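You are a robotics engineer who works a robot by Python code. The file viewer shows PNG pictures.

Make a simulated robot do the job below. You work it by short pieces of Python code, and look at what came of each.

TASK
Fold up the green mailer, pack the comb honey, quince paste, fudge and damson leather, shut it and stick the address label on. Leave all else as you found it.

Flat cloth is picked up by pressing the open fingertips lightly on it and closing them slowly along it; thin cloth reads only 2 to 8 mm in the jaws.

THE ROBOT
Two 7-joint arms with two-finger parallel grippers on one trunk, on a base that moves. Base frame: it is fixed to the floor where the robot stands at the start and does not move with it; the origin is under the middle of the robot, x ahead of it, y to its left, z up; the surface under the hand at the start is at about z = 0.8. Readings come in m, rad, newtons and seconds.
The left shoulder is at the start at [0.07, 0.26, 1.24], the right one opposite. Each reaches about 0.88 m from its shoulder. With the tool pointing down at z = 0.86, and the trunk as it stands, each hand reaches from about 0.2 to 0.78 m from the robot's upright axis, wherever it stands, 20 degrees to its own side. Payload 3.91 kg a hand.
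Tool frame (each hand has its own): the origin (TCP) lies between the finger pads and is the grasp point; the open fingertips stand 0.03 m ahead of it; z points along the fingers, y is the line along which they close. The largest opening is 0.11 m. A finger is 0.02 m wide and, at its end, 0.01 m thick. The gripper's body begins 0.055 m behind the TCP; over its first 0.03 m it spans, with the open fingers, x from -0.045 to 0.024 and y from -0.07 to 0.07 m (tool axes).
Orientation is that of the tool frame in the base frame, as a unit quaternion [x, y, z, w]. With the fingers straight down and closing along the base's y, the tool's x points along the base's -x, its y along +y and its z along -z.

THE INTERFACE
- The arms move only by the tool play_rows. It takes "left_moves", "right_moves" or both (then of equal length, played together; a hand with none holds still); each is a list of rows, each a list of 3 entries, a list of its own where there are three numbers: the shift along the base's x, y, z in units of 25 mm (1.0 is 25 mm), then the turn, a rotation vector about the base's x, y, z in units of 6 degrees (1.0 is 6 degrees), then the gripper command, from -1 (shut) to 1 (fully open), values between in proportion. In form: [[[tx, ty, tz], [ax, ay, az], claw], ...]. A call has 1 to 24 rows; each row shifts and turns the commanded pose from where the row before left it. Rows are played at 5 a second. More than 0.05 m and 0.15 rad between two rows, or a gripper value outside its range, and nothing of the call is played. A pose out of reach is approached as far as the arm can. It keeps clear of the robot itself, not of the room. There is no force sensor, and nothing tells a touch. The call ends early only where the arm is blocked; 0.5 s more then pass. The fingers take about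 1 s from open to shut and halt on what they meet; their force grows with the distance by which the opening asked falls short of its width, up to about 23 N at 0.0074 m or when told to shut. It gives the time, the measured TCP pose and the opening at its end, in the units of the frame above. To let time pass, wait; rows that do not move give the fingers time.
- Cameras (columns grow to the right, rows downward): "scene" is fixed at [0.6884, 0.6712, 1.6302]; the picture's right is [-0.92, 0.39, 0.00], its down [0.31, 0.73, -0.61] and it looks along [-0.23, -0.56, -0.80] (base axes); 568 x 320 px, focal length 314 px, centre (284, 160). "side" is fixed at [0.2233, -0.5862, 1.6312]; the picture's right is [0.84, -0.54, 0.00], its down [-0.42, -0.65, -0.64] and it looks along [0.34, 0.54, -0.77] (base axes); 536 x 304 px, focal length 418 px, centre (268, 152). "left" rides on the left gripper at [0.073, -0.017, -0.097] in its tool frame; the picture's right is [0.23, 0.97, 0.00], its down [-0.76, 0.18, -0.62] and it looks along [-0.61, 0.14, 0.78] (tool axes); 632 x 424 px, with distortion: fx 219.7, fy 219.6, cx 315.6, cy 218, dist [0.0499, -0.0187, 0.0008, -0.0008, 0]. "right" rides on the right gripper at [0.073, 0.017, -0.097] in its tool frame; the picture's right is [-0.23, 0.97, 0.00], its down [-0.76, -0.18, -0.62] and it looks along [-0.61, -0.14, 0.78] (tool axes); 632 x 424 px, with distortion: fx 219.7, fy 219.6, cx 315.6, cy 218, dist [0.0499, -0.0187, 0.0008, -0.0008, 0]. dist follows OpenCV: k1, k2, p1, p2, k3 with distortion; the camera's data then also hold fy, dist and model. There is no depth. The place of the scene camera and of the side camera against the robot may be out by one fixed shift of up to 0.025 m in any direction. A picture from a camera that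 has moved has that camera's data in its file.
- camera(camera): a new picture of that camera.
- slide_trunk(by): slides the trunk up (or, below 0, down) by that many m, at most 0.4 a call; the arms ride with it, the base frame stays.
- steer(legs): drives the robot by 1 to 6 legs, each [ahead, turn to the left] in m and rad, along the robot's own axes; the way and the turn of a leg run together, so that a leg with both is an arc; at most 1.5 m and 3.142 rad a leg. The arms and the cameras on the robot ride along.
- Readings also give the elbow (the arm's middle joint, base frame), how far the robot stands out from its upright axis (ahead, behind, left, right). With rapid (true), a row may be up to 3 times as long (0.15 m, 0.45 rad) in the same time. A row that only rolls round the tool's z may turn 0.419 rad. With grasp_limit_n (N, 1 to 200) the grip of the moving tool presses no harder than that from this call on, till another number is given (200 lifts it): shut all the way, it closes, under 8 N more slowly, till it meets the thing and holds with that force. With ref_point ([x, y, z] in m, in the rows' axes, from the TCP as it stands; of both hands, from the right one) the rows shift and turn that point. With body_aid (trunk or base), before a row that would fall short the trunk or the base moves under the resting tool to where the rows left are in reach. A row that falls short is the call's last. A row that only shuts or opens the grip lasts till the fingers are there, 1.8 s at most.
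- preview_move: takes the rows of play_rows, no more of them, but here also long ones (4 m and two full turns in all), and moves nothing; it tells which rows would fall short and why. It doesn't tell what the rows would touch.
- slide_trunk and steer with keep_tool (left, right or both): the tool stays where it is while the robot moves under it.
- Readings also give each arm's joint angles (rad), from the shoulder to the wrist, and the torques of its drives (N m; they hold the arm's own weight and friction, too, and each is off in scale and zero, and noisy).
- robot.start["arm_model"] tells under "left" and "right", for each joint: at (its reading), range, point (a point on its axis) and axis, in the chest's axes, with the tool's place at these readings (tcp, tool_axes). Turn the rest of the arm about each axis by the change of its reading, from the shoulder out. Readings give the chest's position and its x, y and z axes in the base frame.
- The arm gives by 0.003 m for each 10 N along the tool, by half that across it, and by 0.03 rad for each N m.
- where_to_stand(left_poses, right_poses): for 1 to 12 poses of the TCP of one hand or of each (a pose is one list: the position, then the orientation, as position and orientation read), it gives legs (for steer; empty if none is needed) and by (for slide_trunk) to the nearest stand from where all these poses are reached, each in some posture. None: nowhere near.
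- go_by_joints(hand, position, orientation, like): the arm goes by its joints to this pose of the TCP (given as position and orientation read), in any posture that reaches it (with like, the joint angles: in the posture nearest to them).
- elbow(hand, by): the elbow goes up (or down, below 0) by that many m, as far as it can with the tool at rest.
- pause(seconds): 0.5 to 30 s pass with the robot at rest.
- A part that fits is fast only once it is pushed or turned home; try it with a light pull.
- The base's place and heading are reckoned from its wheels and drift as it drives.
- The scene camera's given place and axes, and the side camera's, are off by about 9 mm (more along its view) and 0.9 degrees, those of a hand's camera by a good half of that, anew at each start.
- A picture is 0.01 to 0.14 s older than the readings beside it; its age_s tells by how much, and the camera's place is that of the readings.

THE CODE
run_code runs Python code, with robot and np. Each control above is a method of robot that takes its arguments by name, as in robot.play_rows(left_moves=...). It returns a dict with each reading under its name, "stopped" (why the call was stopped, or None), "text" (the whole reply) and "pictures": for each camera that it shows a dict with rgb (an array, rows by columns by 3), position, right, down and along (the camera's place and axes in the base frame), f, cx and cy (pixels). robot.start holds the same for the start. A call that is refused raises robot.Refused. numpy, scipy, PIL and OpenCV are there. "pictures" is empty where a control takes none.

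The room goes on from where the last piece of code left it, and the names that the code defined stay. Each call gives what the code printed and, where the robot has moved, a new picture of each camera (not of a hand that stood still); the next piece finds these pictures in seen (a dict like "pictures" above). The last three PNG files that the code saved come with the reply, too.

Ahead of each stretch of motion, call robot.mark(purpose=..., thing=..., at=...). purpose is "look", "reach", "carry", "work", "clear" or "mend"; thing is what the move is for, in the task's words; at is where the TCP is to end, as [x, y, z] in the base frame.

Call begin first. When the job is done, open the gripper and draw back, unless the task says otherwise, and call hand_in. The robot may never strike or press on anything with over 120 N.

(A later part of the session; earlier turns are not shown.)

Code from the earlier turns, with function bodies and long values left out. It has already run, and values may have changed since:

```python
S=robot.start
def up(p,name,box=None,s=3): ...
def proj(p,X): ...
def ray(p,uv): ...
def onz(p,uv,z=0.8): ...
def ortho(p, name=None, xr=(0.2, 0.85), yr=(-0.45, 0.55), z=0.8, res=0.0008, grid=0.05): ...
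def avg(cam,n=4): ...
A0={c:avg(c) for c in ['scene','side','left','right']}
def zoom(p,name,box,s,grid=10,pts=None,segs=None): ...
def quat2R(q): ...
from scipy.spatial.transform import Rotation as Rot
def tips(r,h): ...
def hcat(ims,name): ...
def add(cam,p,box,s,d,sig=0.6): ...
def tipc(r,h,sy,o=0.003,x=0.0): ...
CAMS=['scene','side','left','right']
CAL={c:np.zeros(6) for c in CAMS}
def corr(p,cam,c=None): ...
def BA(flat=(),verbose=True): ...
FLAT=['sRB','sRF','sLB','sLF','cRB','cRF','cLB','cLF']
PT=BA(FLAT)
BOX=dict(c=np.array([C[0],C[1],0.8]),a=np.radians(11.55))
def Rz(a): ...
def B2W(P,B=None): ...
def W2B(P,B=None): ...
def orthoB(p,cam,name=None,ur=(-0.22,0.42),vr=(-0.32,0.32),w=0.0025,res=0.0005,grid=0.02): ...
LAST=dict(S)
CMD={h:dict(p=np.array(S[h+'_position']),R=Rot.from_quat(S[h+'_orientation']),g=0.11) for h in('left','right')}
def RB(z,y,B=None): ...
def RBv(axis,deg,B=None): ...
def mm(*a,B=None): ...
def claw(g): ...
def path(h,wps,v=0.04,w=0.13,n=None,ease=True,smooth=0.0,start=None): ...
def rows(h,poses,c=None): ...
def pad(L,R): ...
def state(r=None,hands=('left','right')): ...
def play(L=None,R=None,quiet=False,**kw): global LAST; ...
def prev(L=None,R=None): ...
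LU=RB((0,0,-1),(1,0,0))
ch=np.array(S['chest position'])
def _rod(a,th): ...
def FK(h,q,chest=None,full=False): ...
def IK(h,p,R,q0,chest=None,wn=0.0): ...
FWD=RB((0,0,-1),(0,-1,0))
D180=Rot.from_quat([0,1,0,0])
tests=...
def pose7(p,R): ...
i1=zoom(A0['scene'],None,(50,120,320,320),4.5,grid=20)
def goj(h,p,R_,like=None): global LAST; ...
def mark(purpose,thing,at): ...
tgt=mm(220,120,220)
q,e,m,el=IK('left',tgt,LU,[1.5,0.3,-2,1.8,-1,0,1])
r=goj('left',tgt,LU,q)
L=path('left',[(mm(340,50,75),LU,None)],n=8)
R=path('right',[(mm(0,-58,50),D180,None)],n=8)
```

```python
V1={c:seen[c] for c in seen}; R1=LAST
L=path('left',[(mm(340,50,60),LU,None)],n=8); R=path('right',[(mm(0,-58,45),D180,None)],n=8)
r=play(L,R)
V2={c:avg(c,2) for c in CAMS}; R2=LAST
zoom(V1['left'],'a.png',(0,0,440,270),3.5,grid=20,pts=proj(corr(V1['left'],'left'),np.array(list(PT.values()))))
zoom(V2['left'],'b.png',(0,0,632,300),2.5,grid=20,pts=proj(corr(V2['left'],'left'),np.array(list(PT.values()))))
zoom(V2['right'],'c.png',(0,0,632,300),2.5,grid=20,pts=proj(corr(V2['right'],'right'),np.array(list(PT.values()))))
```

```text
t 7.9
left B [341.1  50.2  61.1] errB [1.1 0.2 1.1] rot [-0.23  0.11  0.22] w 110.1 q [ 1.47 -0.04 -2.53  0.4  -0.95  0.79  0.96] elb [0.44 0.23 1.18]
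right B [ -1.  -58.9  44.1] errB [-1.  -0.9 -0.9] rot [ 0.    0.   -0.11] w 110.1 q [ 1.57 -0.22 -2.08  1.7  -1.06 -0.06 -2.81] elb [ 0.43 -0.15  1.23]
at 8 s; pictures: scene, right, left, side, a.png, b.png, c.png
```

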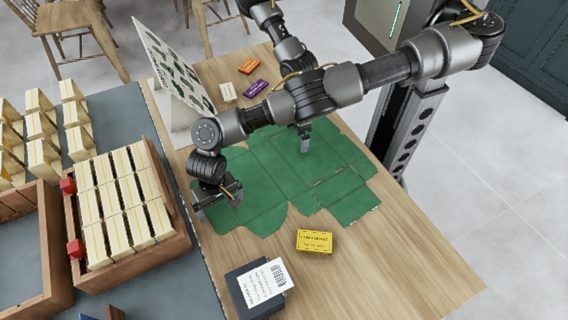

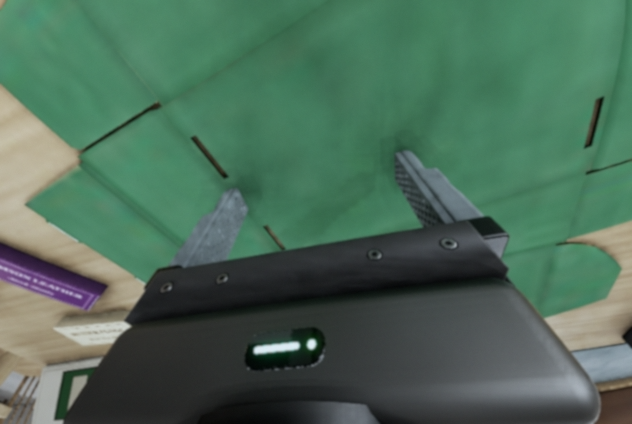

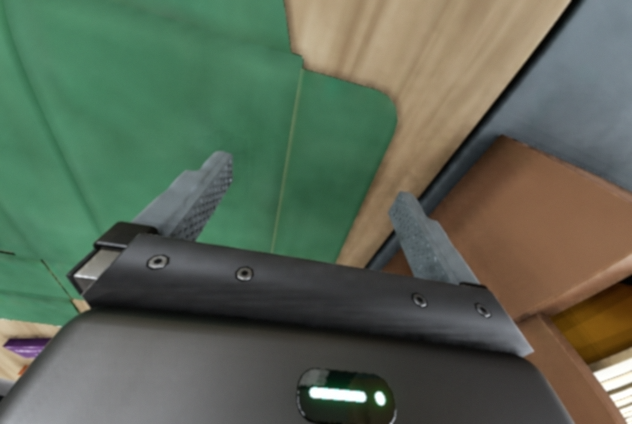

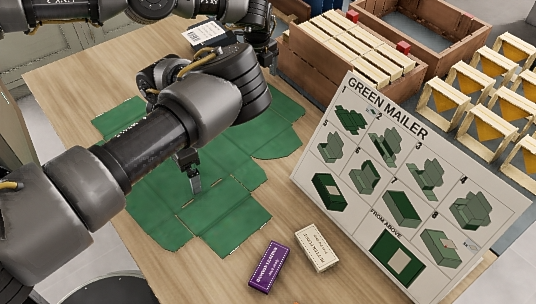

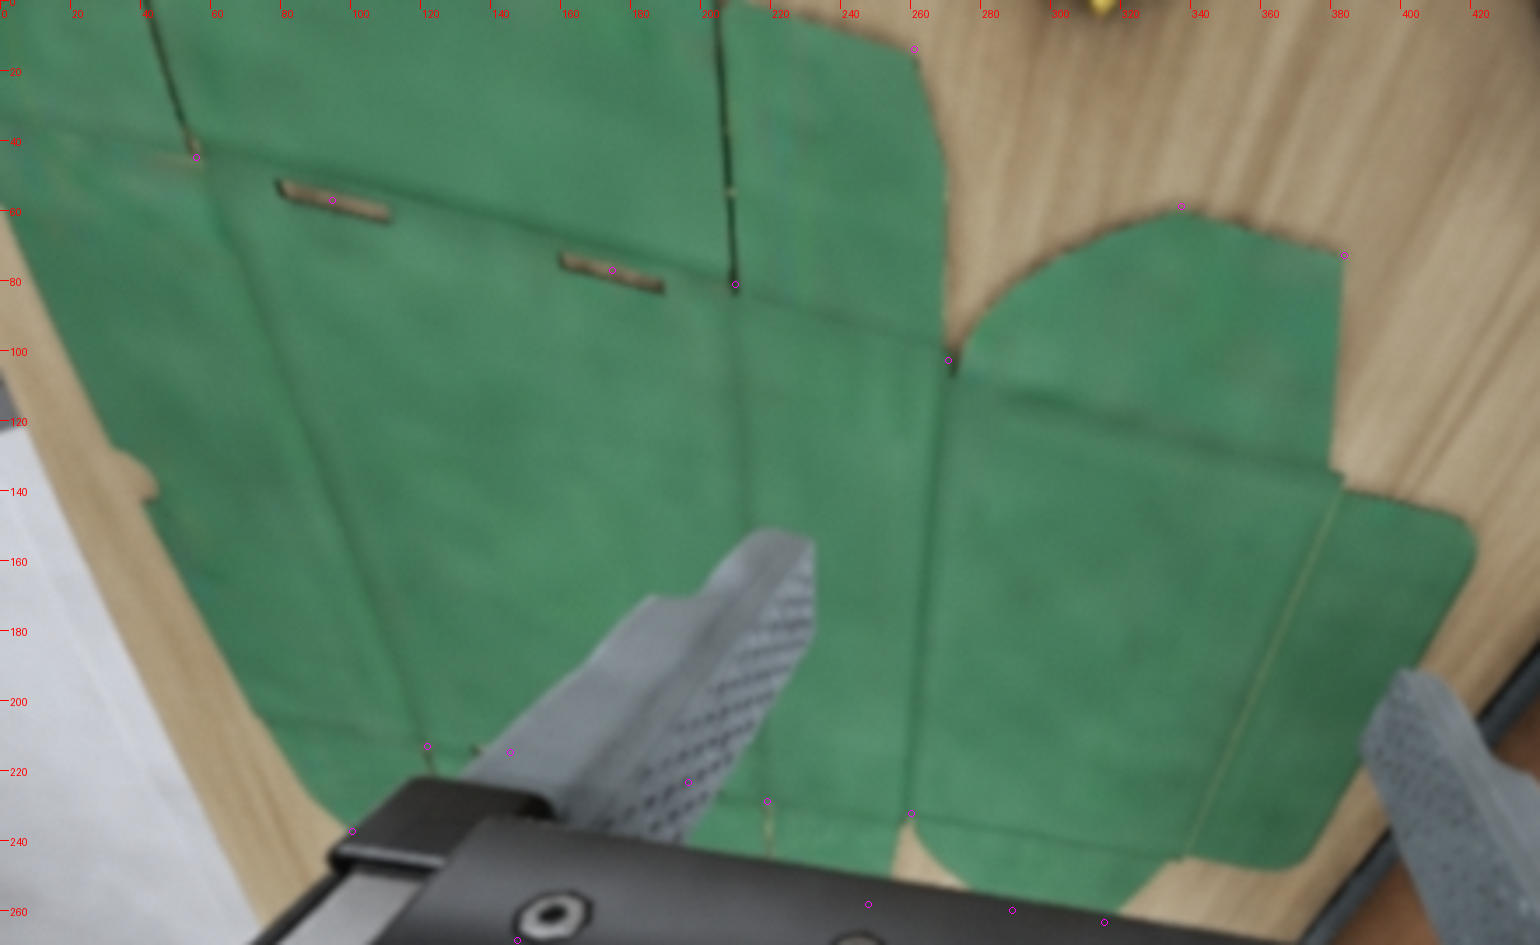

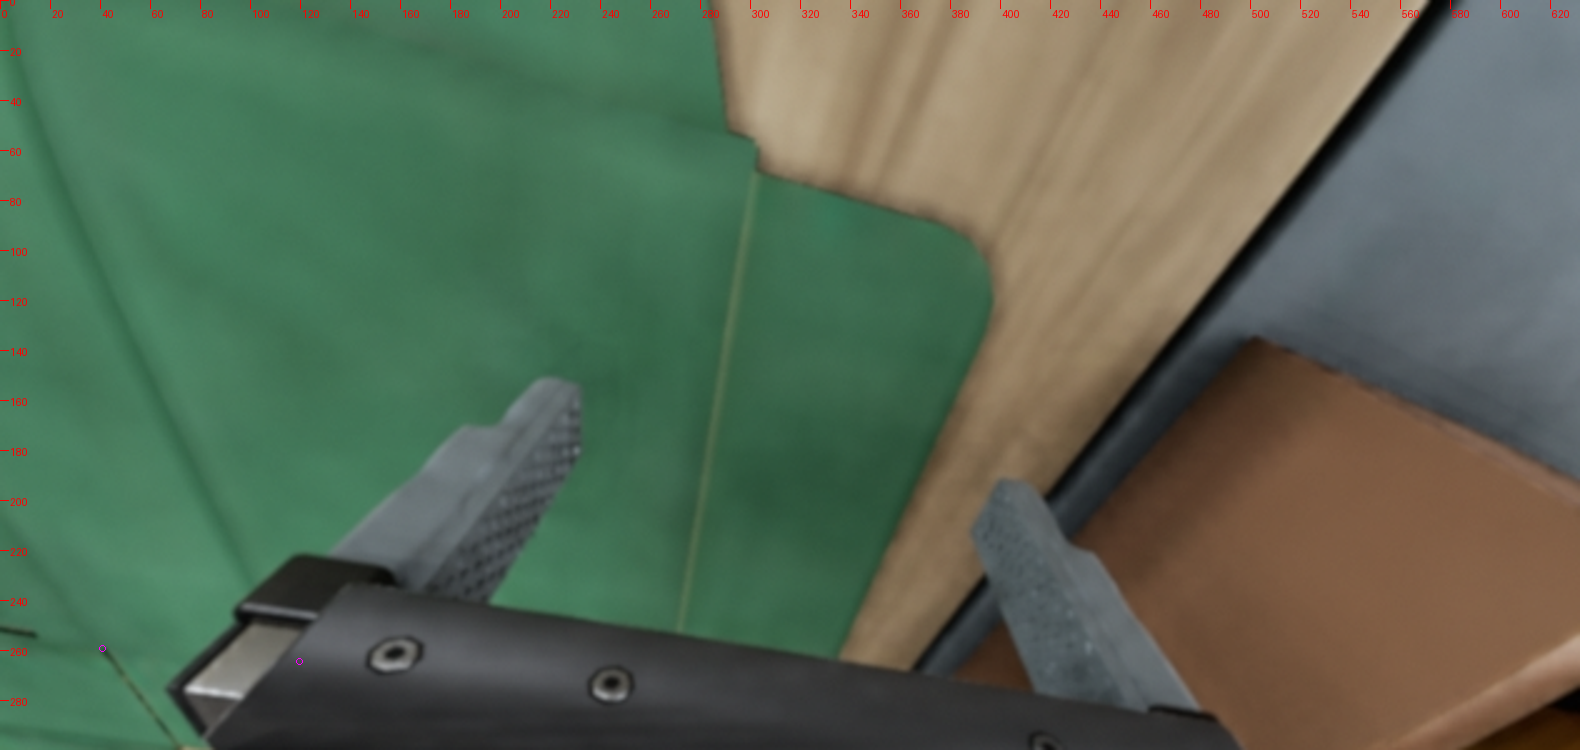

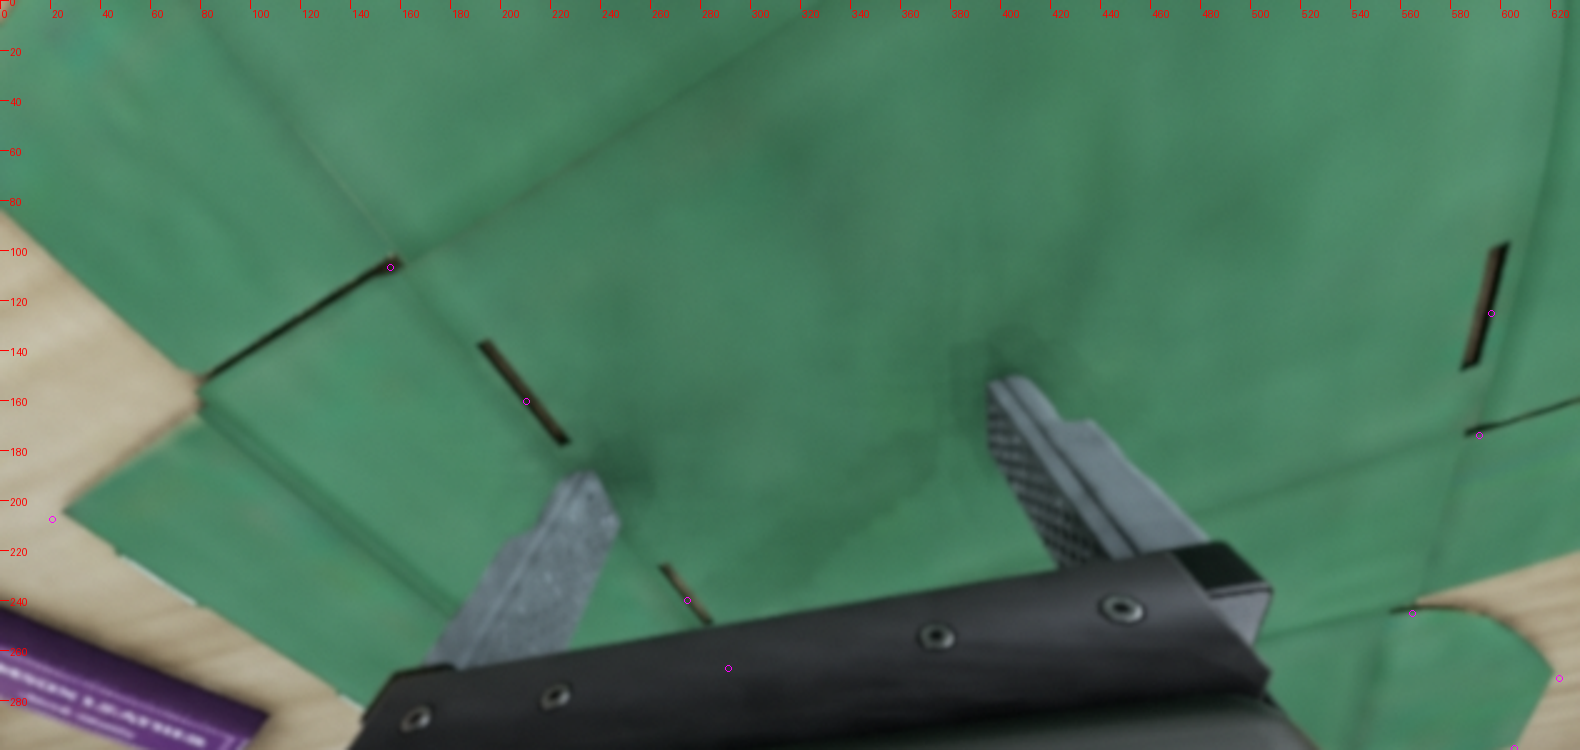

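```python
add('left',V1['left'],(0,0),3.5,dict(sLF=(333,201),sLB=(612,273),cLB=(735,291),cLF=(197,160),eLB=(914,56),dL2=(1180,210),dL=(1343,258),nR=(909,820),cRB=(768,806),cRF=(428,748),tL=(1343,488),dLb=(1329,466)),0.7)
add('left',V2['left'],(0,0),2.5,dict(tL=(757,173),dLb=(728,129),cRB=(105,650)),0.8)
add('right',V2['right'],(0,0),2.5,dict(cRF=(396,263),sRF=(526,396),sRB=(688,596),sLB=(1484,309),cLB=(1468,432),iRF=(62,511),dL2=(1553,670)),0.9)
add('left',V2['left'],(0,0),2.5,dict(),1)
PT=BA(FLAT,False); print({c:CAL[c].round(4) for c in CAMS})
for k,v in PT.items(): print(k,(W2B(v)*1000).round(1),end='; ')
p=corr(V2['left'],'left')
for uv in [(990,320),(950,420),(900,525),(845,650)]: print((W2B(onz(p,np.array(uv)/2.5,0.8025))*1000).round(1))
def tipsC(h,r=None):
    r=r or LAST
    P=np.array(r[h+'_position']); R=quat2R(r[h+'_orientation']); w=r[h+'_gripper_width']
    return np.array([P+R@np.array([sx*0.01,sy*(w/2+o),0.03]) for sy in(-1,1) for sx in(-1,1) for o in (0,0.006)])
i1=zoom(V2['left'],None,(130,130,270,250),6,grid=20,pts=proj(corr(V2['left'],'left'),tipsC('left')))
i2=zoom(V2['left'],None,(360,170,500,290),6,grid=20,pts=proj(corr(V2['left'],'left'),tipsC('left')))
hcat([i1,i2],'a.png')
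T=np.vstack([tipsC('left'),tipsC('right')])
i1=zoom(V2['scene'],None,(180,110,320,230),6,grid=20,pts=proj(corr(V2['scene'],'scene'),T))
i2=zoom(V2['side'],None,(160,130,260,230),7,grid=20,pts=proj(corr(V2['side'],'side'),T))
hcat([i1,i2],'b.png')
```

```text
{'scene': array([ 0.0017, -0.0025, -0.0164, -0.0194, -0.0066, -0.0037]), 'side': array([-0.0033, -0.0125,  0.0059, -0.0009, -0.0036, -0.0017]), 'left': array([-0.0007,  0.0006, -0.0005, -0.0002, -0.0067, -0.0048]), 'right': array([ 0.0017,  0.005 , -0.0115,  0.0083, -0.0069,  0.0057])}
cLB [ 82.7 123.3   0.8]; cLF [-84.3 121.7   0.9]; cRB [  82.  -125.3    1. ]; cRF [ -83.9 -124.7    0.9]; dL [286.2 180.2   1.1]; dL2 [228.  180.9   1.9]; dLb [310.3 113.7  -2.3]; dR [ 285.  -182.5    0.5]; dR2 [ 226.2 -183.5    1.3]; eLB [139.8 198.4   1.2]; eLF [-142.5  194.3    0.9]; eRB [ 138.8 -199.7    0.6]; eRF [-141.4 -199.5    2.2]; iLB [ 74.  283.4   2.9]; iLF [-74.8 280.9   0.9]; iRB [  74.  -283.8    1.2]; iRF [ -76.2 -283.9   -0.4]; nL [157.5 118.    2.8]; nR [ 158.7 -117.3    1. ]; sLB [ 42.  118.4   1. ]; sLF [-44.3 118.6   0.9]; sRB [  41.9 -119.7    0.9]; sRF [ -44.4 -119.6    0.9]; tL [318.5 107.4   0.3]; [386.4  89.7   2.5]
[388.   60.    2.5]
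[387.3  18.6   2.5]
[387.9 -50.    2.5]
at 8 s; pictures: a.png, b.png
```

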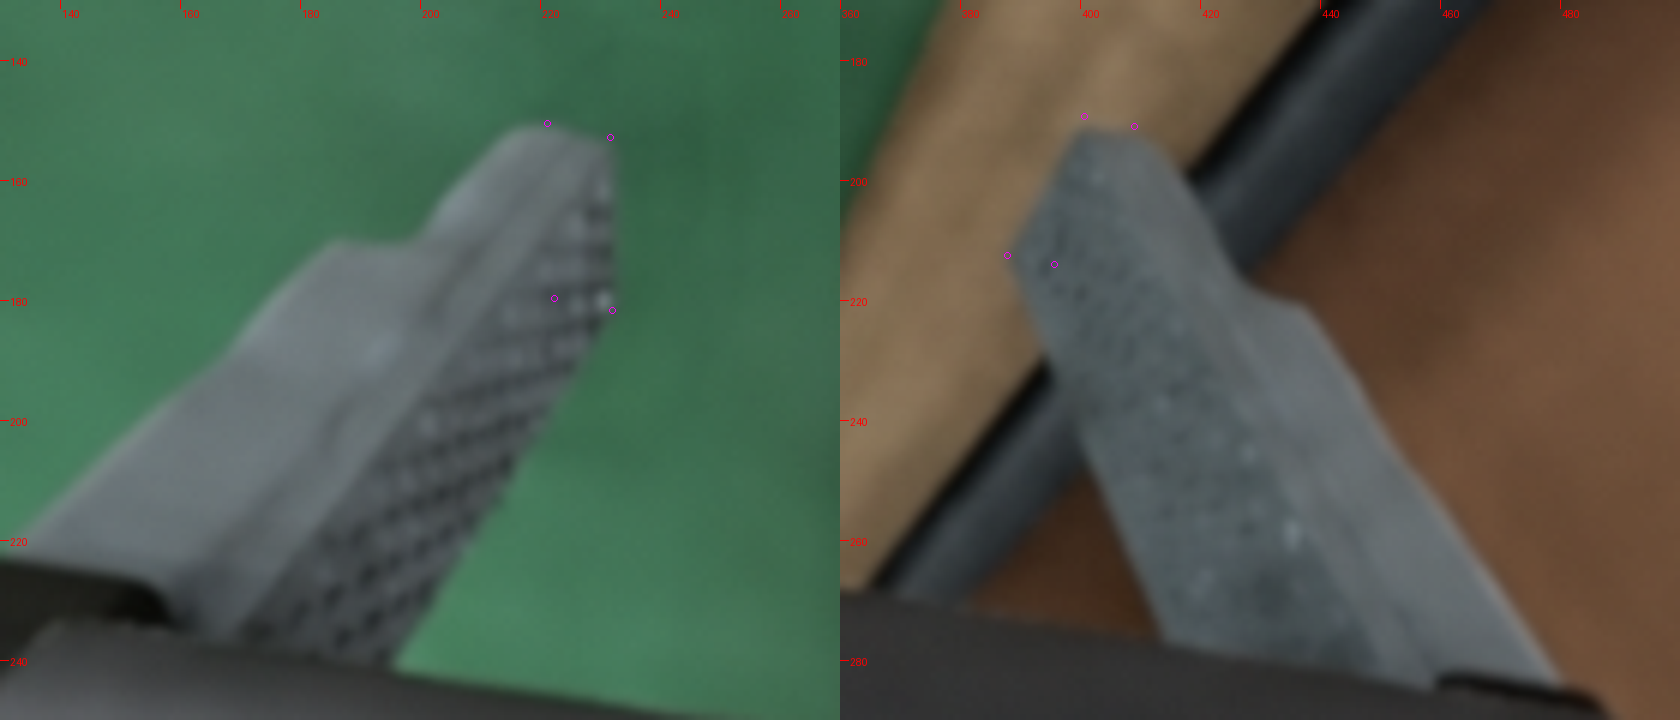

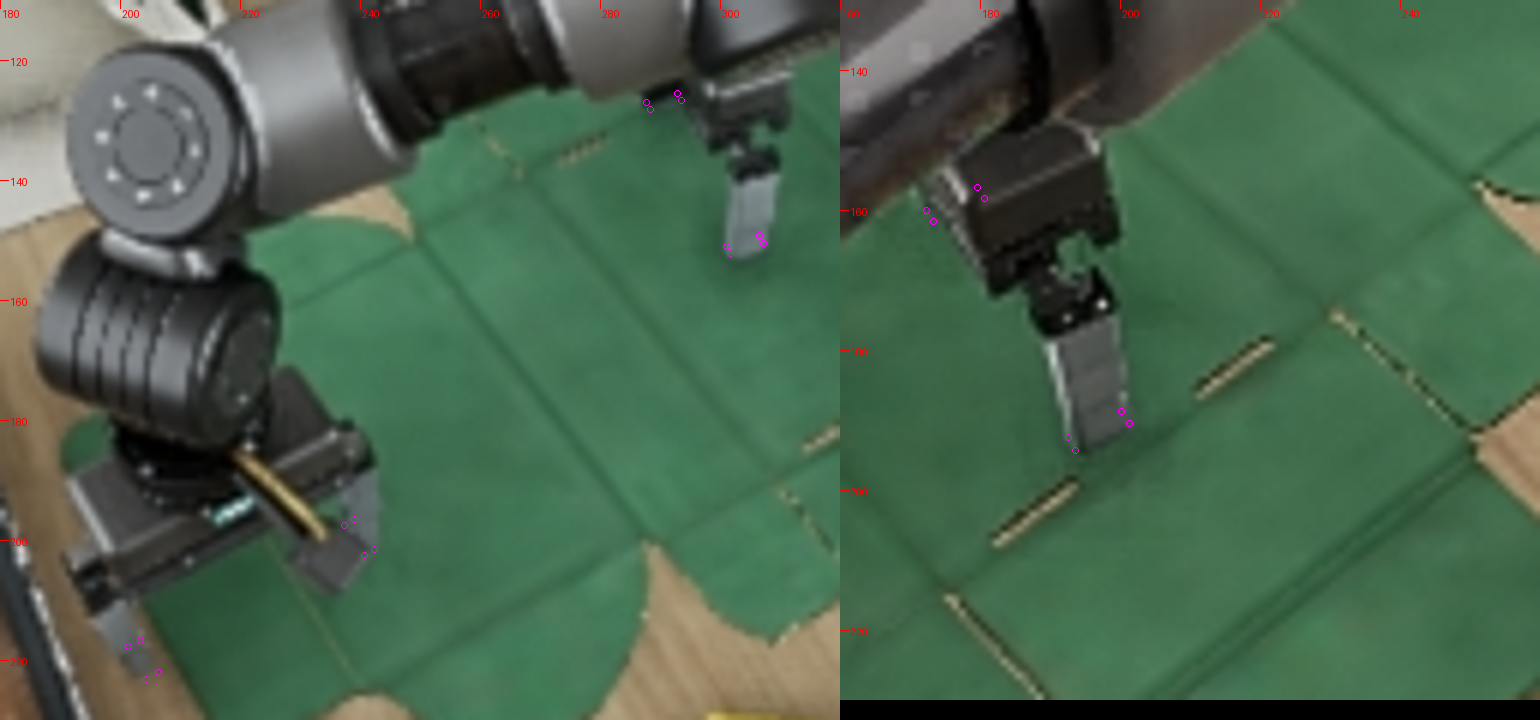

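```python
LH=RBv((0,1,0),2)*LU
L=path('left',[(mm(338,50,35),LH,None)],n=5); R=path('right',[(mm(0,-57,26),D180,None)],n=5)
prev(L,R)
tq0={h:np.array(LAST[h+'_joint torques']) for h in('left','right')}
mark('reach','green mailer: hold the base, hook the lid flap',mm(338,50,31))
r=play(L,R); print(r['chest position'])
def force(h,t0,r=None):
    r=r or LAST
    P,Q,pts,ax=FK(h,r[h+'_joint angles'],np.array(r['chest position']),True)
    J=np.vstack([np.cross(ax,P-pts).T,ax.T])
    dt=np.array(r[h+'_joint torques'])-t0
    F=np.linalg.lstsq(J[:3].T,-dt,rcond=None)[0]; return (F@Rz(BOX['a'])).round(1),dt.round(2)
for h in tq0: print(h,force(h,tq0[h]))
```

```text
left hand would fall short: row 3, 5 (row 3: joint 3 at its end (1 is at the shoulder); short by 0.007 m and 0.017 rad; another posture of the arm reaches the last pose; with body_aid the robot looks for a place from which the rows are in reach)
t 8.9
left B [337.7  48.6  50.5] errB [-0.3 -1.4 15.5] rot [-0.17 -1.25  0.06] w 110.1 q [ 1.43 -0.06 -2.56  0.33 -0.96  0.84  0.94] elb [0.44 0.22 1.16]
right B [ -1.2 -58.6  33.9] errB [-1.2 -1.6  7.9] rot [ 0.    0.   -0.23] w 110.1 q [ 1.55 -0.23 -2.1   1.68 -1.05 -0.07 -2.82] elb [ 0.43 -0.15  1.22]
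[-0.0003, 0.0008, 1.2404]
left (array([-0.7,  0.2,  0.9]), array([-0.39, -0.28, -0.57, -0.27,  0.  ,  0.01,  0.07]))
right (array([-0.8, -0.9,  3. ]), array([-0.68, -0.32, -0.33, -0.48,  0.  , -0.03,  0.09]))
at 9 s; pictures: scene, right, left, side
```

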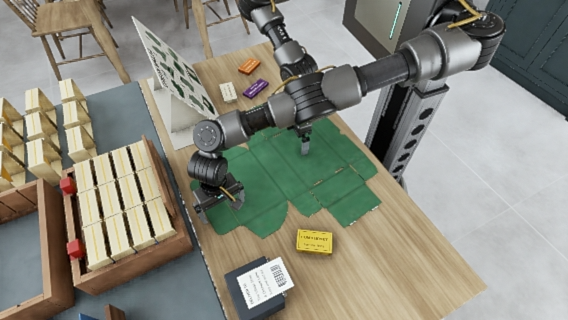

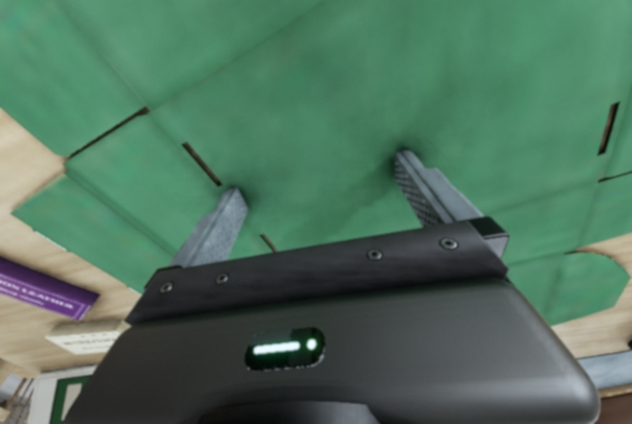

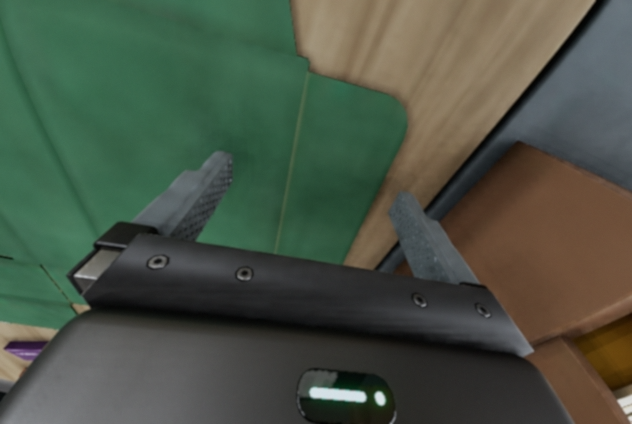

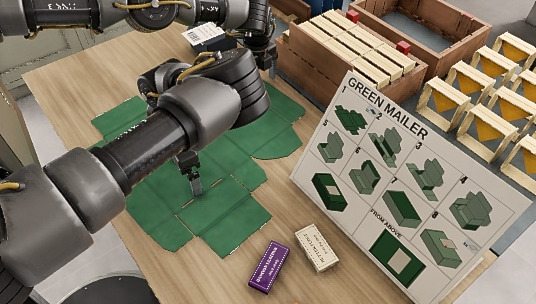

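```python
print(LAST['text'])
for dz in(-0.03,-0.06,-0.09):
    print('dz',dz)
    for h,n,p,R_ in [('left','tuck',mm(338,50,31),LH),('left','t90',mm(317,50,80),LU),('left','lid45',mm(247,50,240),LU),('left','lidup',mm(70,50,305),LU),('left','lidup',mm(40,50,305),LU),('right','hold',mm(0,-58,30),D180)]:
        q,e,m,el=IK(h,p,R_,LAST[h+'_joint angles'],ch+[0,0,dz]); print('  ',h,n,round(e,4),round(m,2),q.round(2),el.round(2))
```

```text
time: 8.9
left_position: [0.6951, 0.2207, 0.8505]
left_orientation: [0.632, 0.775, -0.006, -0.003]
left_gripper_width: 0.1101
left_joint angles: [1.431, -0.063, -2.559, 0.326, -0.955, 0.838, 0.941]
left_joint torques: [22.16, -1.26, 2.11, -3.62, 0.07, 0.11, -0.07]
left_elbow: [0.4416, 0.2175, 1.1632]
left hand out of reach, approached as far as the arm can: row 3 (row 3: joint 3 at its end (1 is at the shoulder); short by 0.007 m and 0.017 rad)
right_position: [0.3846, 0.0478, 0.8339]
right_orientation: [0.002, 1.0, 0.0, 0.0]
right_gripper_width: 0.1101
right_joint angles: [1.552, -0.229, -2.1, 1.676, -1.051, -0.072, -2.822]
right_joint torques: [25.46, -0.37, 9.7, -1.27, 0.12, -0.3, 0.02]
right_elbow: [0.4306, -0.148, 1.2207]
left joints allow a turn about the tool's z of: [4.014, -2.094]
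right joints allow a turn about the tool's z of: [5.934, -0.349]
trunk travel left (down, up): [-0.75, 0.19]
robot x, y, heading: [0.0004, 0.0039, -0.002]
stands out: [0.768, 0.284, 0.323, 0.328]
chest position: [-0.0003, 0.0008, 1.2404]
chest axes: [[1.0, 0.0, 0.0], [0.0, 1.0, -0.0003], [0.0, 0.0003, 1.0]]
dz -0.03
   left tuck 0.0019 0.0 [ 1.47 -0.04 -2.57  0.41 -0.93  0.84  0.98] [0.44 0.23 1.15]
   left t90 0.0001 0.34 [ 1.63  0.13 -2.21  0.8  -1.13  0.47  0.96] [0.45 0.28 1.21]
   left lid45 0.0 0.33 [ 2.05  0.27 -2.23  1.41 -1.13  0.54  1.31] [0.41 0.34 1.37]
   left lidup 0.0 0.37 [ 2.35  0.39 -2.1   2.14 -1.02  0.5   1.9 ] [0.34 0.38 1.45]
   left lidup 0.0 0.27 [ 2.37  0.4  -2.06  2.24 -1.    0.49  2.01] [0.33 0.38 1.46]
   right hold 0.0001 0.17 [ 1.62 -0.23 -2.08  1.72 -1.04 -0.03 -2.78] [ 0.43 -0.15  1.21]
dz -0.06
   left tuck 0.0011 0.07 [ 1.53 -0.03 -2.5   0.44 -1.03  0.81  0.91] [0.45 0.23 1.14]
   left t90 0.0001 0.33 [ 1.69  0.14 -2.23  0.85 -1.14  0.5   0.99] [0.45 0.29 1.21]
   left lid45 0.0 0.32 [ 2.11  0.26 -2.25  1.4  -1.14  0.6   1.29] [0.4  0.33 1.36]
   left lidup 0.0 0.4 [ 2.42  0.39 -2.09  2.11 -1.03  0.59  1.87] [0.32 0.38 1.44]
   left lidup 0.0 0.3 [ 2.44  0.4  -2.05  2.21 -1.01  0.58  1.98] [0.31 0.38 1.45]
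   right hold 0.0001 0.18 [ 1.69 -0.22 -2.05  1.77 -1.06  0.02 -2.74] [ 0.43 -0.15  1.21]
dz -0.09
   left tuck 0.0008 0.12 [ 1.59 -0.01 -2.45  0.48 -1.11  0.79  0.87] [0.45 0.23 1.13]
   left t90 0.0001 0.31 [ 1.75  0.14 -2.24  0.89 -1.15  0.54  1.  ] [0.44 0.29 1.2 ]
   left lid45 0.0 0.3 [ 2.17  0.24 -2.27  1.37 -1.16  0.67  1.27] [0.39 0.33 1.34]
   left lidup 0.0 0.42 [ 2.48  0.39 -2.09  2.07 -1.05  0.67  1.84] [0.3  0.38 1.43]
   left lidup 0.0 0.34 [ 2.5   0.41 -2.04  2.17 -1.03  0.66  1.95] [0.29 0.38 1.43]
   right hold 0.0001 0.19 [ 1.76 -0.21 -2.01  1.82 -1.06  0.07 -2.71] [ 0.43 -0.15  1.21]
at 9 s; pictures: none, as the robot has not moved
```

```python
for dz in(0,-0.06,-0.1):
    print('dz',dz)
    for h,n,p,R_ in [('left',(u,v),mm(u,v,31),LH) for u,v in[(337,60),(337,80),(325,50),(315,50),(315,70)]]:
        q,e,m,el=IK(h,p,R_,LAST[h+'_joint angles'],ch+[0,0,dz]); print('  ',h,n,round(e,4),round(m,2),q.round(2),el.round(2))
```

```text
dz 0
   left (337, 60) 0.0039 0.0 [ 1.42 -0.03 -2.57  0.37 -0.89  0.81  0.98] [0.44 0.23 1.16]
   left (337, 80) 0.0017 0.02 [ 1.42  0.   -2.55  0.39 -0.91  0.8   0.94] [0.44 0.24 1.16]
   left (325, 50) 0.0011 0.08 [ 1.42 -0.03 -2.49  0.4  -0.96  0.75  0.94] [0.44 0.23 1.16]
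   left (315, 50) 0.0003 0.24 [ 1.43  0.   -2.33  0.46 -1.06  0.6   0.86] [0.44 0.24 1.17]
   left (315, 70) 0.0002 0.32 [ 1.44  0.07 -2.25  0.52 -1.09  0.53  0.82] [0.44 0.26 1.17]
dz -0.06
   left (337, 60) 0.0008 0.12 [ 1.53 -0.   -2.45  0.45 -1.07  0.76  0.87] [0.45 0.24 1.14]
   left (337, 80) 0.0004 0.19 [ 1.54  0.05 -2.37  0.48 -1.12  0.7   0.8 ] [0.45 0.26 1.15]
   left (325, 50) 0.0002 0.25 [ 1.55  0.03 -2.31  0.54 -1.14  0.63  0.85] [0.45 0.25 1.15]
   left (315, 50) 0.0001 0.33 [ 1.57  0.09 -2.24  0.68 -1.14  0.53  0.91] [0.45 0.27 1.16]
   left (315, 70) 0.0001 0.33 [ 1.59  0.14 -2.22  0.75 -1.13  0.5   0.9 ] [0.45 0.29 1.17]
dz -0.1
   left (337, 60) 0.0004 0.18 [ 1.61  0.02 -2.39  0.52 -1.15  0.74  0.83] [0.45 0.25 1.14]
   left (337, 80) 0.0002 0.23 [ 1.62  0.08 -2.33  0.58 -1.17  0.67  0.8 ] [0.45 0.27 1.14]
   left (325, 50) 0.0001 0.27 [ 1.64  0.06 -2.29  0.65 -1.17  0.63  0.88] [0.45 0.26 1.15]
   left (315, 50) 0.0001 0.31 [ 1.66  0.11 -2.25  0.78 -1.15  0.56  0.95] [0.45 0.28 1.16]
   left (315, 70) 0.0001 0.32 [ 1.68  0.17 -2.24  0.84 -1.15  0.53  0.94] [0.45 0.3  1.16]
at 9 s; pictures: none, as the robot has not moved
```

```python
def sync(r=None,hands=('left','right')):
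    r=r or LAST
    for h in hands: CMD[h]=dict(p=np.array(r[h+'_position']),R=Rot.from_quat(r[h+'_orientation']),g=CMD[h]['g'])
def ok(L=None,R=None):
    r=prev(L,R); return 'every row is in reach' in r['text']
def play(L=None,R=None,quiet=False,check=True,**kw):
    global LAST
    L,R=pad(L,R); n=len(L or R)
    if check and not ok(L,R): raise RuntimeError('preview')
    nch=int(np.ceil(n/24)); sz=int(np.ceil(n/nch))
    for i in range(0,n,sz):
        a={}
        if L: a['left_moves']=rows('left',L[i:i+sz])
        if R: a['right_moves']=rows('right',R[i:i+sz])
        r=robot.play_rows(**a,**kw); LAST=r
        for h,X in(('left',L),('right',R)):
            if X: q=X[i:i+sz][-1]; CMD[h]=dict(p=q[0],R=q[1],g=q[2])
        if r['stopped'] or 'out of reach' in r['text']:
            print('STOPPED',r['stopped']); print(r['text']); state(r); raise RuntimeError('stopped')
    if not quiet: print('t',r['time']); state(r)
    return r
r=robot.slide_trunk(by=-0.06,keep_tool='both'); LAST=r; print(r['text']); sync(); state()
L=path('left',[(mm(337,75,35),LH,None)],n=4); R=path('right',[(mm(0,-57,26),D180,None)],n=4)
ok(L,R)
```

```text
time: 10.3
left_position: [0.6961, 0.2206, 0.851]
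left_orientation: [0.632, 0.775, -0.006, -0.002]
left_gripper_width: 0.1101
left_joint angles: [1.534, -0.038, -2.36, 0.353, -1.199, 0.721, 0.747]
left_joint torques: [23.27, -0.7, 2.47, -2.4, -0.05, 0.18, -0.07]
left_elbow: [0.4477, 0.2254, 1.1431]
right_position: [0.3848, 0.0477, 0.8339]
right_orientation: [0.001, 1.0, 0.0, 0.0]
right_gripper_width: 0.1101
right_joint angles: [1.677, -0.208, -2.012, 1.777, -1.098, 0.01, -2.749]
right_joint torques: [26.76, 1.62, 10.37, -1.07, 0.08, -0.21, 0.0]
right_elbow: [0.4336, -0.154, 1.2058]
trunk travel left (down, up): [-0.69, 0.25]
robot x, y, heading: [0.0004, 0.0039, -0.002]
stands out: [0.767, 0.284, 0.327, 0.327]
chest position: [-0.0, -0.0004, 1.1808]
chest axes: [[1.0, 0.0, -0.0003], [0.0, 1.0, -0.0001], [0.0003, 0.0001, 1.0]]
left B [338.6  48.3  51. ] errB [0. 0. 0.] rot [0. 0. 0.] w 110.1 q [ 1.53 -0.04 -2.36  0.35 -1.2   0.72  0.75] elb [0.45 0.23 1.14]
right B [ -1.  -58.7  33.9] errB [0. 0. 0.] rot [0. 0. 0.] w 110.1 q [ 1.68 -0.21 -2.01  1.78 -1.1   0.01 -2.75] elb [ 0.43 -0.15  1.21]
every row is in reach
at 10 s; pictures: scene, side
```

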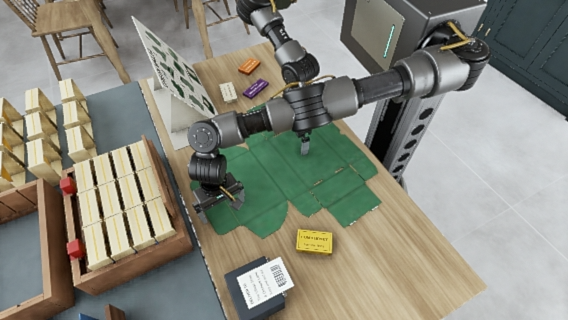

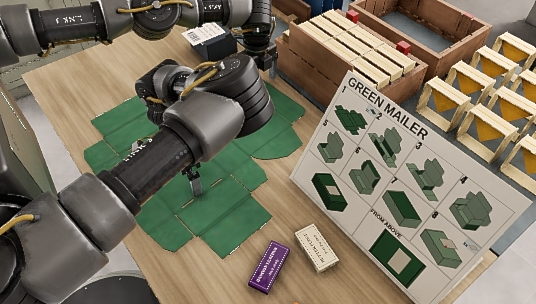

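```python
tq0={h:np.array(LAST[h+'_joint torques']) for h in('left','right')}
r=play(L,R)
for h in tq0: print(h,force(h,tq0[h]))
def tipin(h,sy,r=None,x=0):
    r=r or LAST
    return W2B(np.array(r[h+'_position'])+quat2R(r[h+'_orientation'])@np.array([x,sy*r[h+'_gripper_width']/2,0.03]))*1000
for h in tq0: print(h,tipin(h,1).round(1),tipin(h,-1).round(1))
```

```text
every row is in reach
t 12.2
left B [335.7  76.2  35.2] errB [-1.3  1.2  0.2] rot [ 0.04 -0.05  0.06] w 110.1 q [ 1.51  0.   -2.38  0.36 -1.18  0.74  0.73] elb [0.45 0.24 1.14]
right B [ -0.9 -58.3  33.7] errB [-0.9 -1.3  7.7] rot [-0.02 -0.11 -0.23] w 109.9 q [ 1.67 -0.21 -2.01  1.77 -1.1   0.01 -2.75] elb [ 0.43 -0.16  1.2 ]
left (array([-1.3,  0.5,  1.3]), array([-0.53, -0.23,  0.33, -0.56, -0.04, -0.12, -0.11]))
right (array([-3.7, -5.6, 31.6]), array([-9.59, -1.6 , -4.85, -1.18,  0.94, -0.75,  0.01]))
left [389.7  76.2   3.3] [279.7  76.1   7.1]
right [10.4 -4.6  3.7] [ -12.1 -112.2    3.7]
at 12 s; pictures: scene, left, side
```

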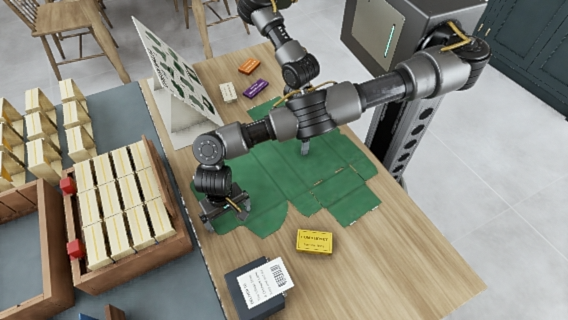

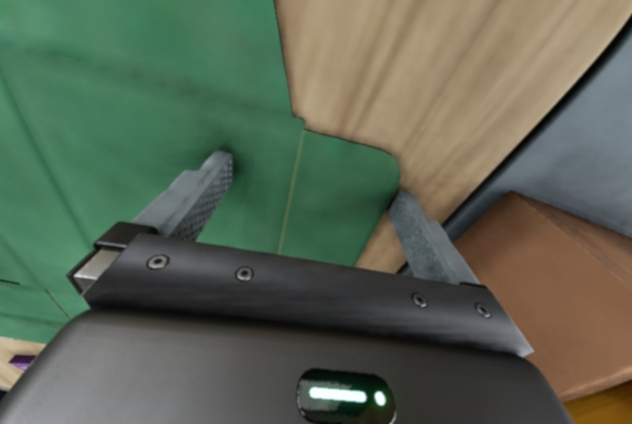

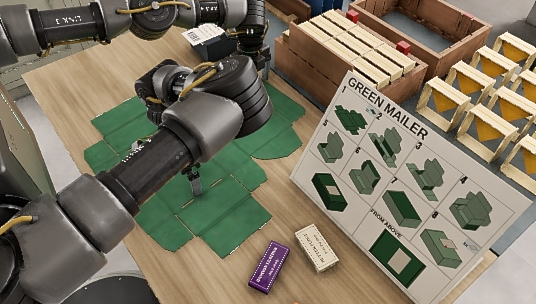

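```python
p=avg('left',3); pc=corr(p,'left')
zoom(p,'a.png',(330,130,470,290),8,grid=20,pts=proj(pc,tipsC('left')),segs=[proj(pc,[mm(387.5,v,1.6) for v in range(-40,100,10)])])
```

```text
at 12 s; pictures: a.png
```

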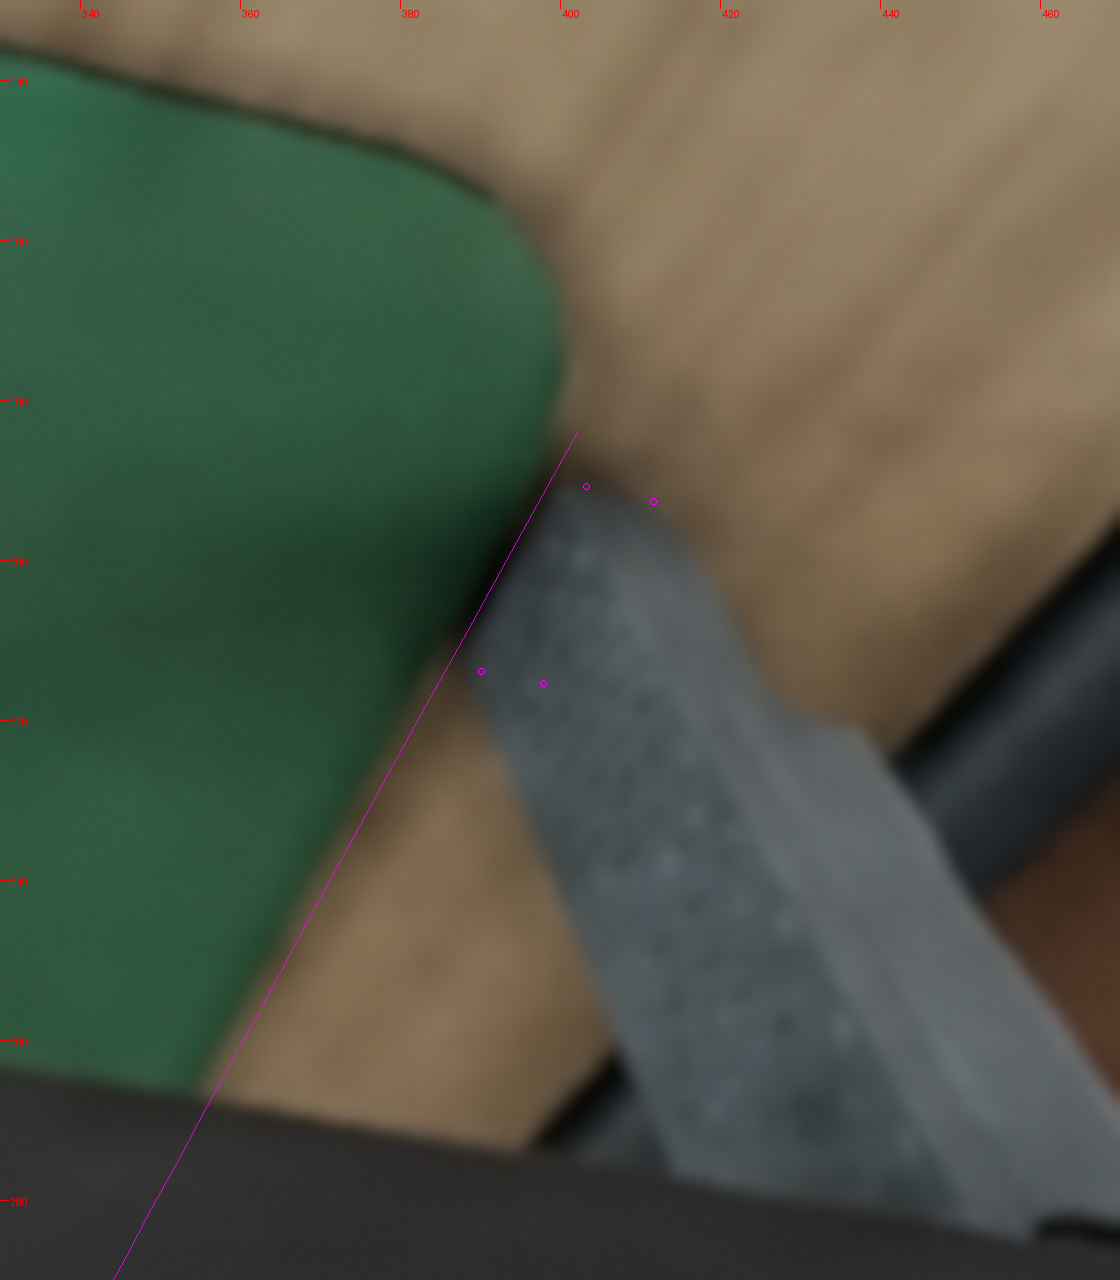

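```python
mark('work','green mailer: lift the lid flap by its edge',mm(317,75,80))
tq0={h:np.array(LAST[h+'_joint torques']) for h in('left','right')}
r=play([(mm(337,75,32.8),LH,0.11)],[(mm(0,-57,27.5),D180,0.11)],check=False)
print(force('left',tq0['left']),tipin('left',1).round(1))
r=play([(mm(337,75,32.8),LH,0.092)],None,check=False,grasp_limit_n=4)
print(force('left',tq0['left']),tipin('left',1).round(1)); print(r['text'][-300:])
p=avg('left',2); pc=corr(p,'left')
zoom(p,'a.png',(330,130,470,290),6,grid=20,pts=proj(pc,tipsC('left')),segs=[proj(pc,[mm(387.5,v,1.6) for v in range(-40,100,10)])])
```

```text
t 12.7
left B [336.7  75.6  32.4] errB [-0.3  0.6 -0.4] rot [ 0.2  -0.07  0.05] w 110.1 q [ 1.5   0.   -2.41  0.36 -1.16  0.75  0.75] elb [0.45 0.24 1.13]
right B [ -0.9 -58.3  33.7] errB [-0.9 -1.3  6.2] rot [-0.02 -0.11 -0.23] w 109.9 q [ 1.67 -0.21 -2.01  1.77 -1.1   0.01 -2.75] elb [ 0.44 -0.15  1.2 ]
(array([-1.3,  0.2,  1.3]), array([-0.45,  0.03, -0.04, -0.43,  0.15,  0.08,  0.07])) [390.7  75.7   0.6]
t 17.9
left B [340.8  75.2  33. ] errB [3.8 0.2 0.2] rot [-0.1  -0.6   0.15] w 96.2 q [ 1.5   0.   -2.4   0.36 -1.15  0.75  0.74] elb [0.44 0.24 1.13]
right B [  0.4 -57.8  32.6] errB [ 0.4 -0.8  5.1] rot [0. 0. 0.] w 109.5 q [ 1.67 -0.21 -2.01  1.77 -1.1   0.01 -2.76] elb [ 0.44 -0.15  1.2 ]
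(array([ 6.7, -0.6, -0.7]), array([-1.85, -0.55,  0.1 ,  1.71, -1.04,  0.76,  0.01])) [388.1  75.3   1.8]
allow a turn about the tool's z of: [4.014, -2.269]
trunk travel left (down, up): [-0.69, 0.25]
robot x, y, heading: [0.0004, 0.0039, -0.002]
stands out: [0.757, 0.284, 0.345, 0.328]
chest position: [0.0001, -0.001, 1.181]
chest axes: [[1.0, 0.0, 0.0007], [0.0, 1.0, 0.0004], [-0.0007, -0.0004, 1.0]]
at 18 s; pictures: scene, left, side, a.png
```

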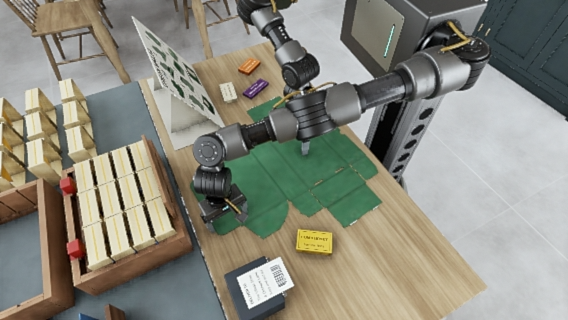

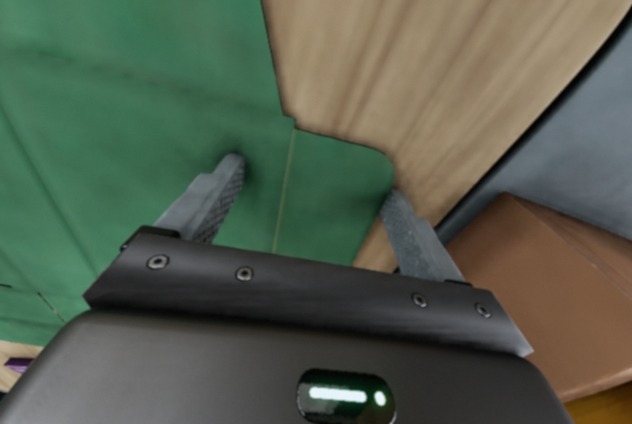

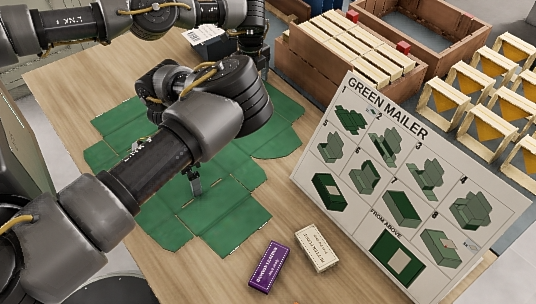

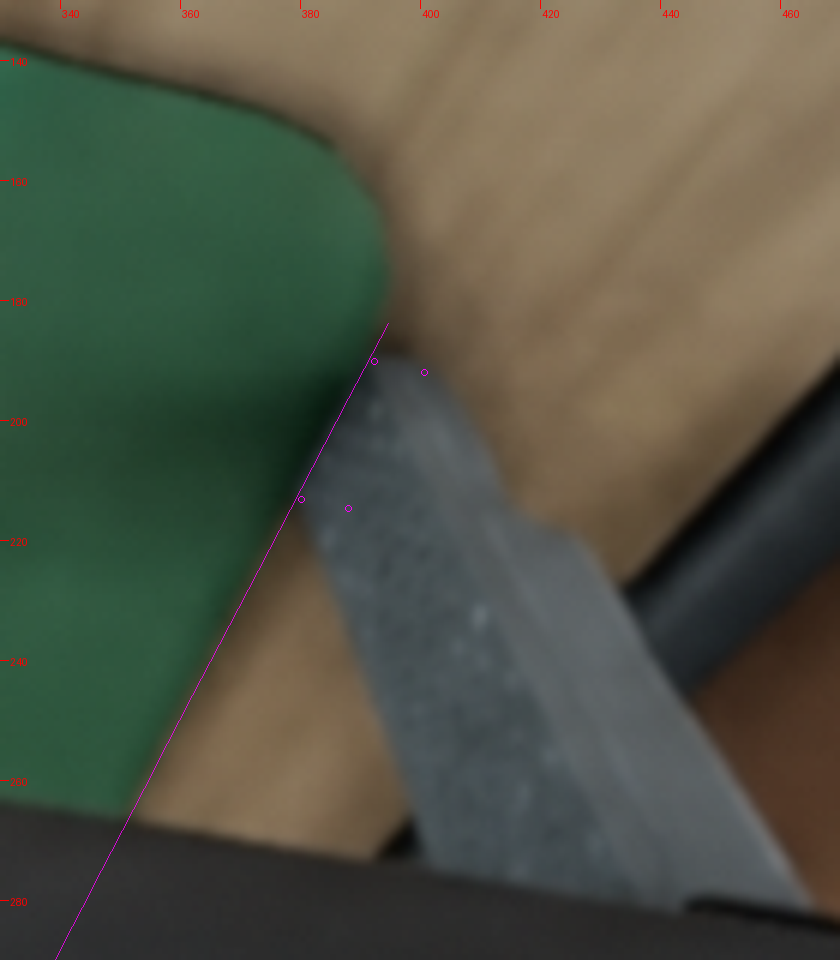

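```python
r=play(path('left',[(mm(336,75,47),LH,0.085)],n=4),None,check=False)
print(force('left',tq0['left']),tipin('left',1).round(1))
p=avg('left',2); pc=corr(p,'left')
zoom(p,'a.png',(230,90,470,290),5,grid=20,pts=proj(pc,tipsC('left')),segs=[proj(pc,[mm(387.5,v,1.6) for v in range(-40,100,10)]),proj(pc,[mm(317,v,1.6) for v in range(-40,110,10)])])
```

```text
t 19.1
left B [339.3  76.8  48.3] errB [3.3 1.8 1.3] rot [-0.03 -0.69  0.22] w 96.2 q [ 1.53  0.01 -2.33  0.37 -1.22  0.69  0.7 ] elb [0.45 0.24 1.14]
right B [  0.4 -57.8  32.6] errB [ 0.4 -0.8  5.1] rot [0.02 0.11 0.  ] w 109.5 q [ 1.67 -0.21 -2.01  1.77 -1.1   0.01 -2.76] elb [ 0.44 -0.15  1.2 ]
(array([ 9.6, -0.4, -1.2]), array([-2.16, -0.62,  0.74,  2.88, -1.3 ,  0.95,  0.01])) [386.7  76.9  17.2]
at 20 s; pictures: scene, left, side, a.png
```

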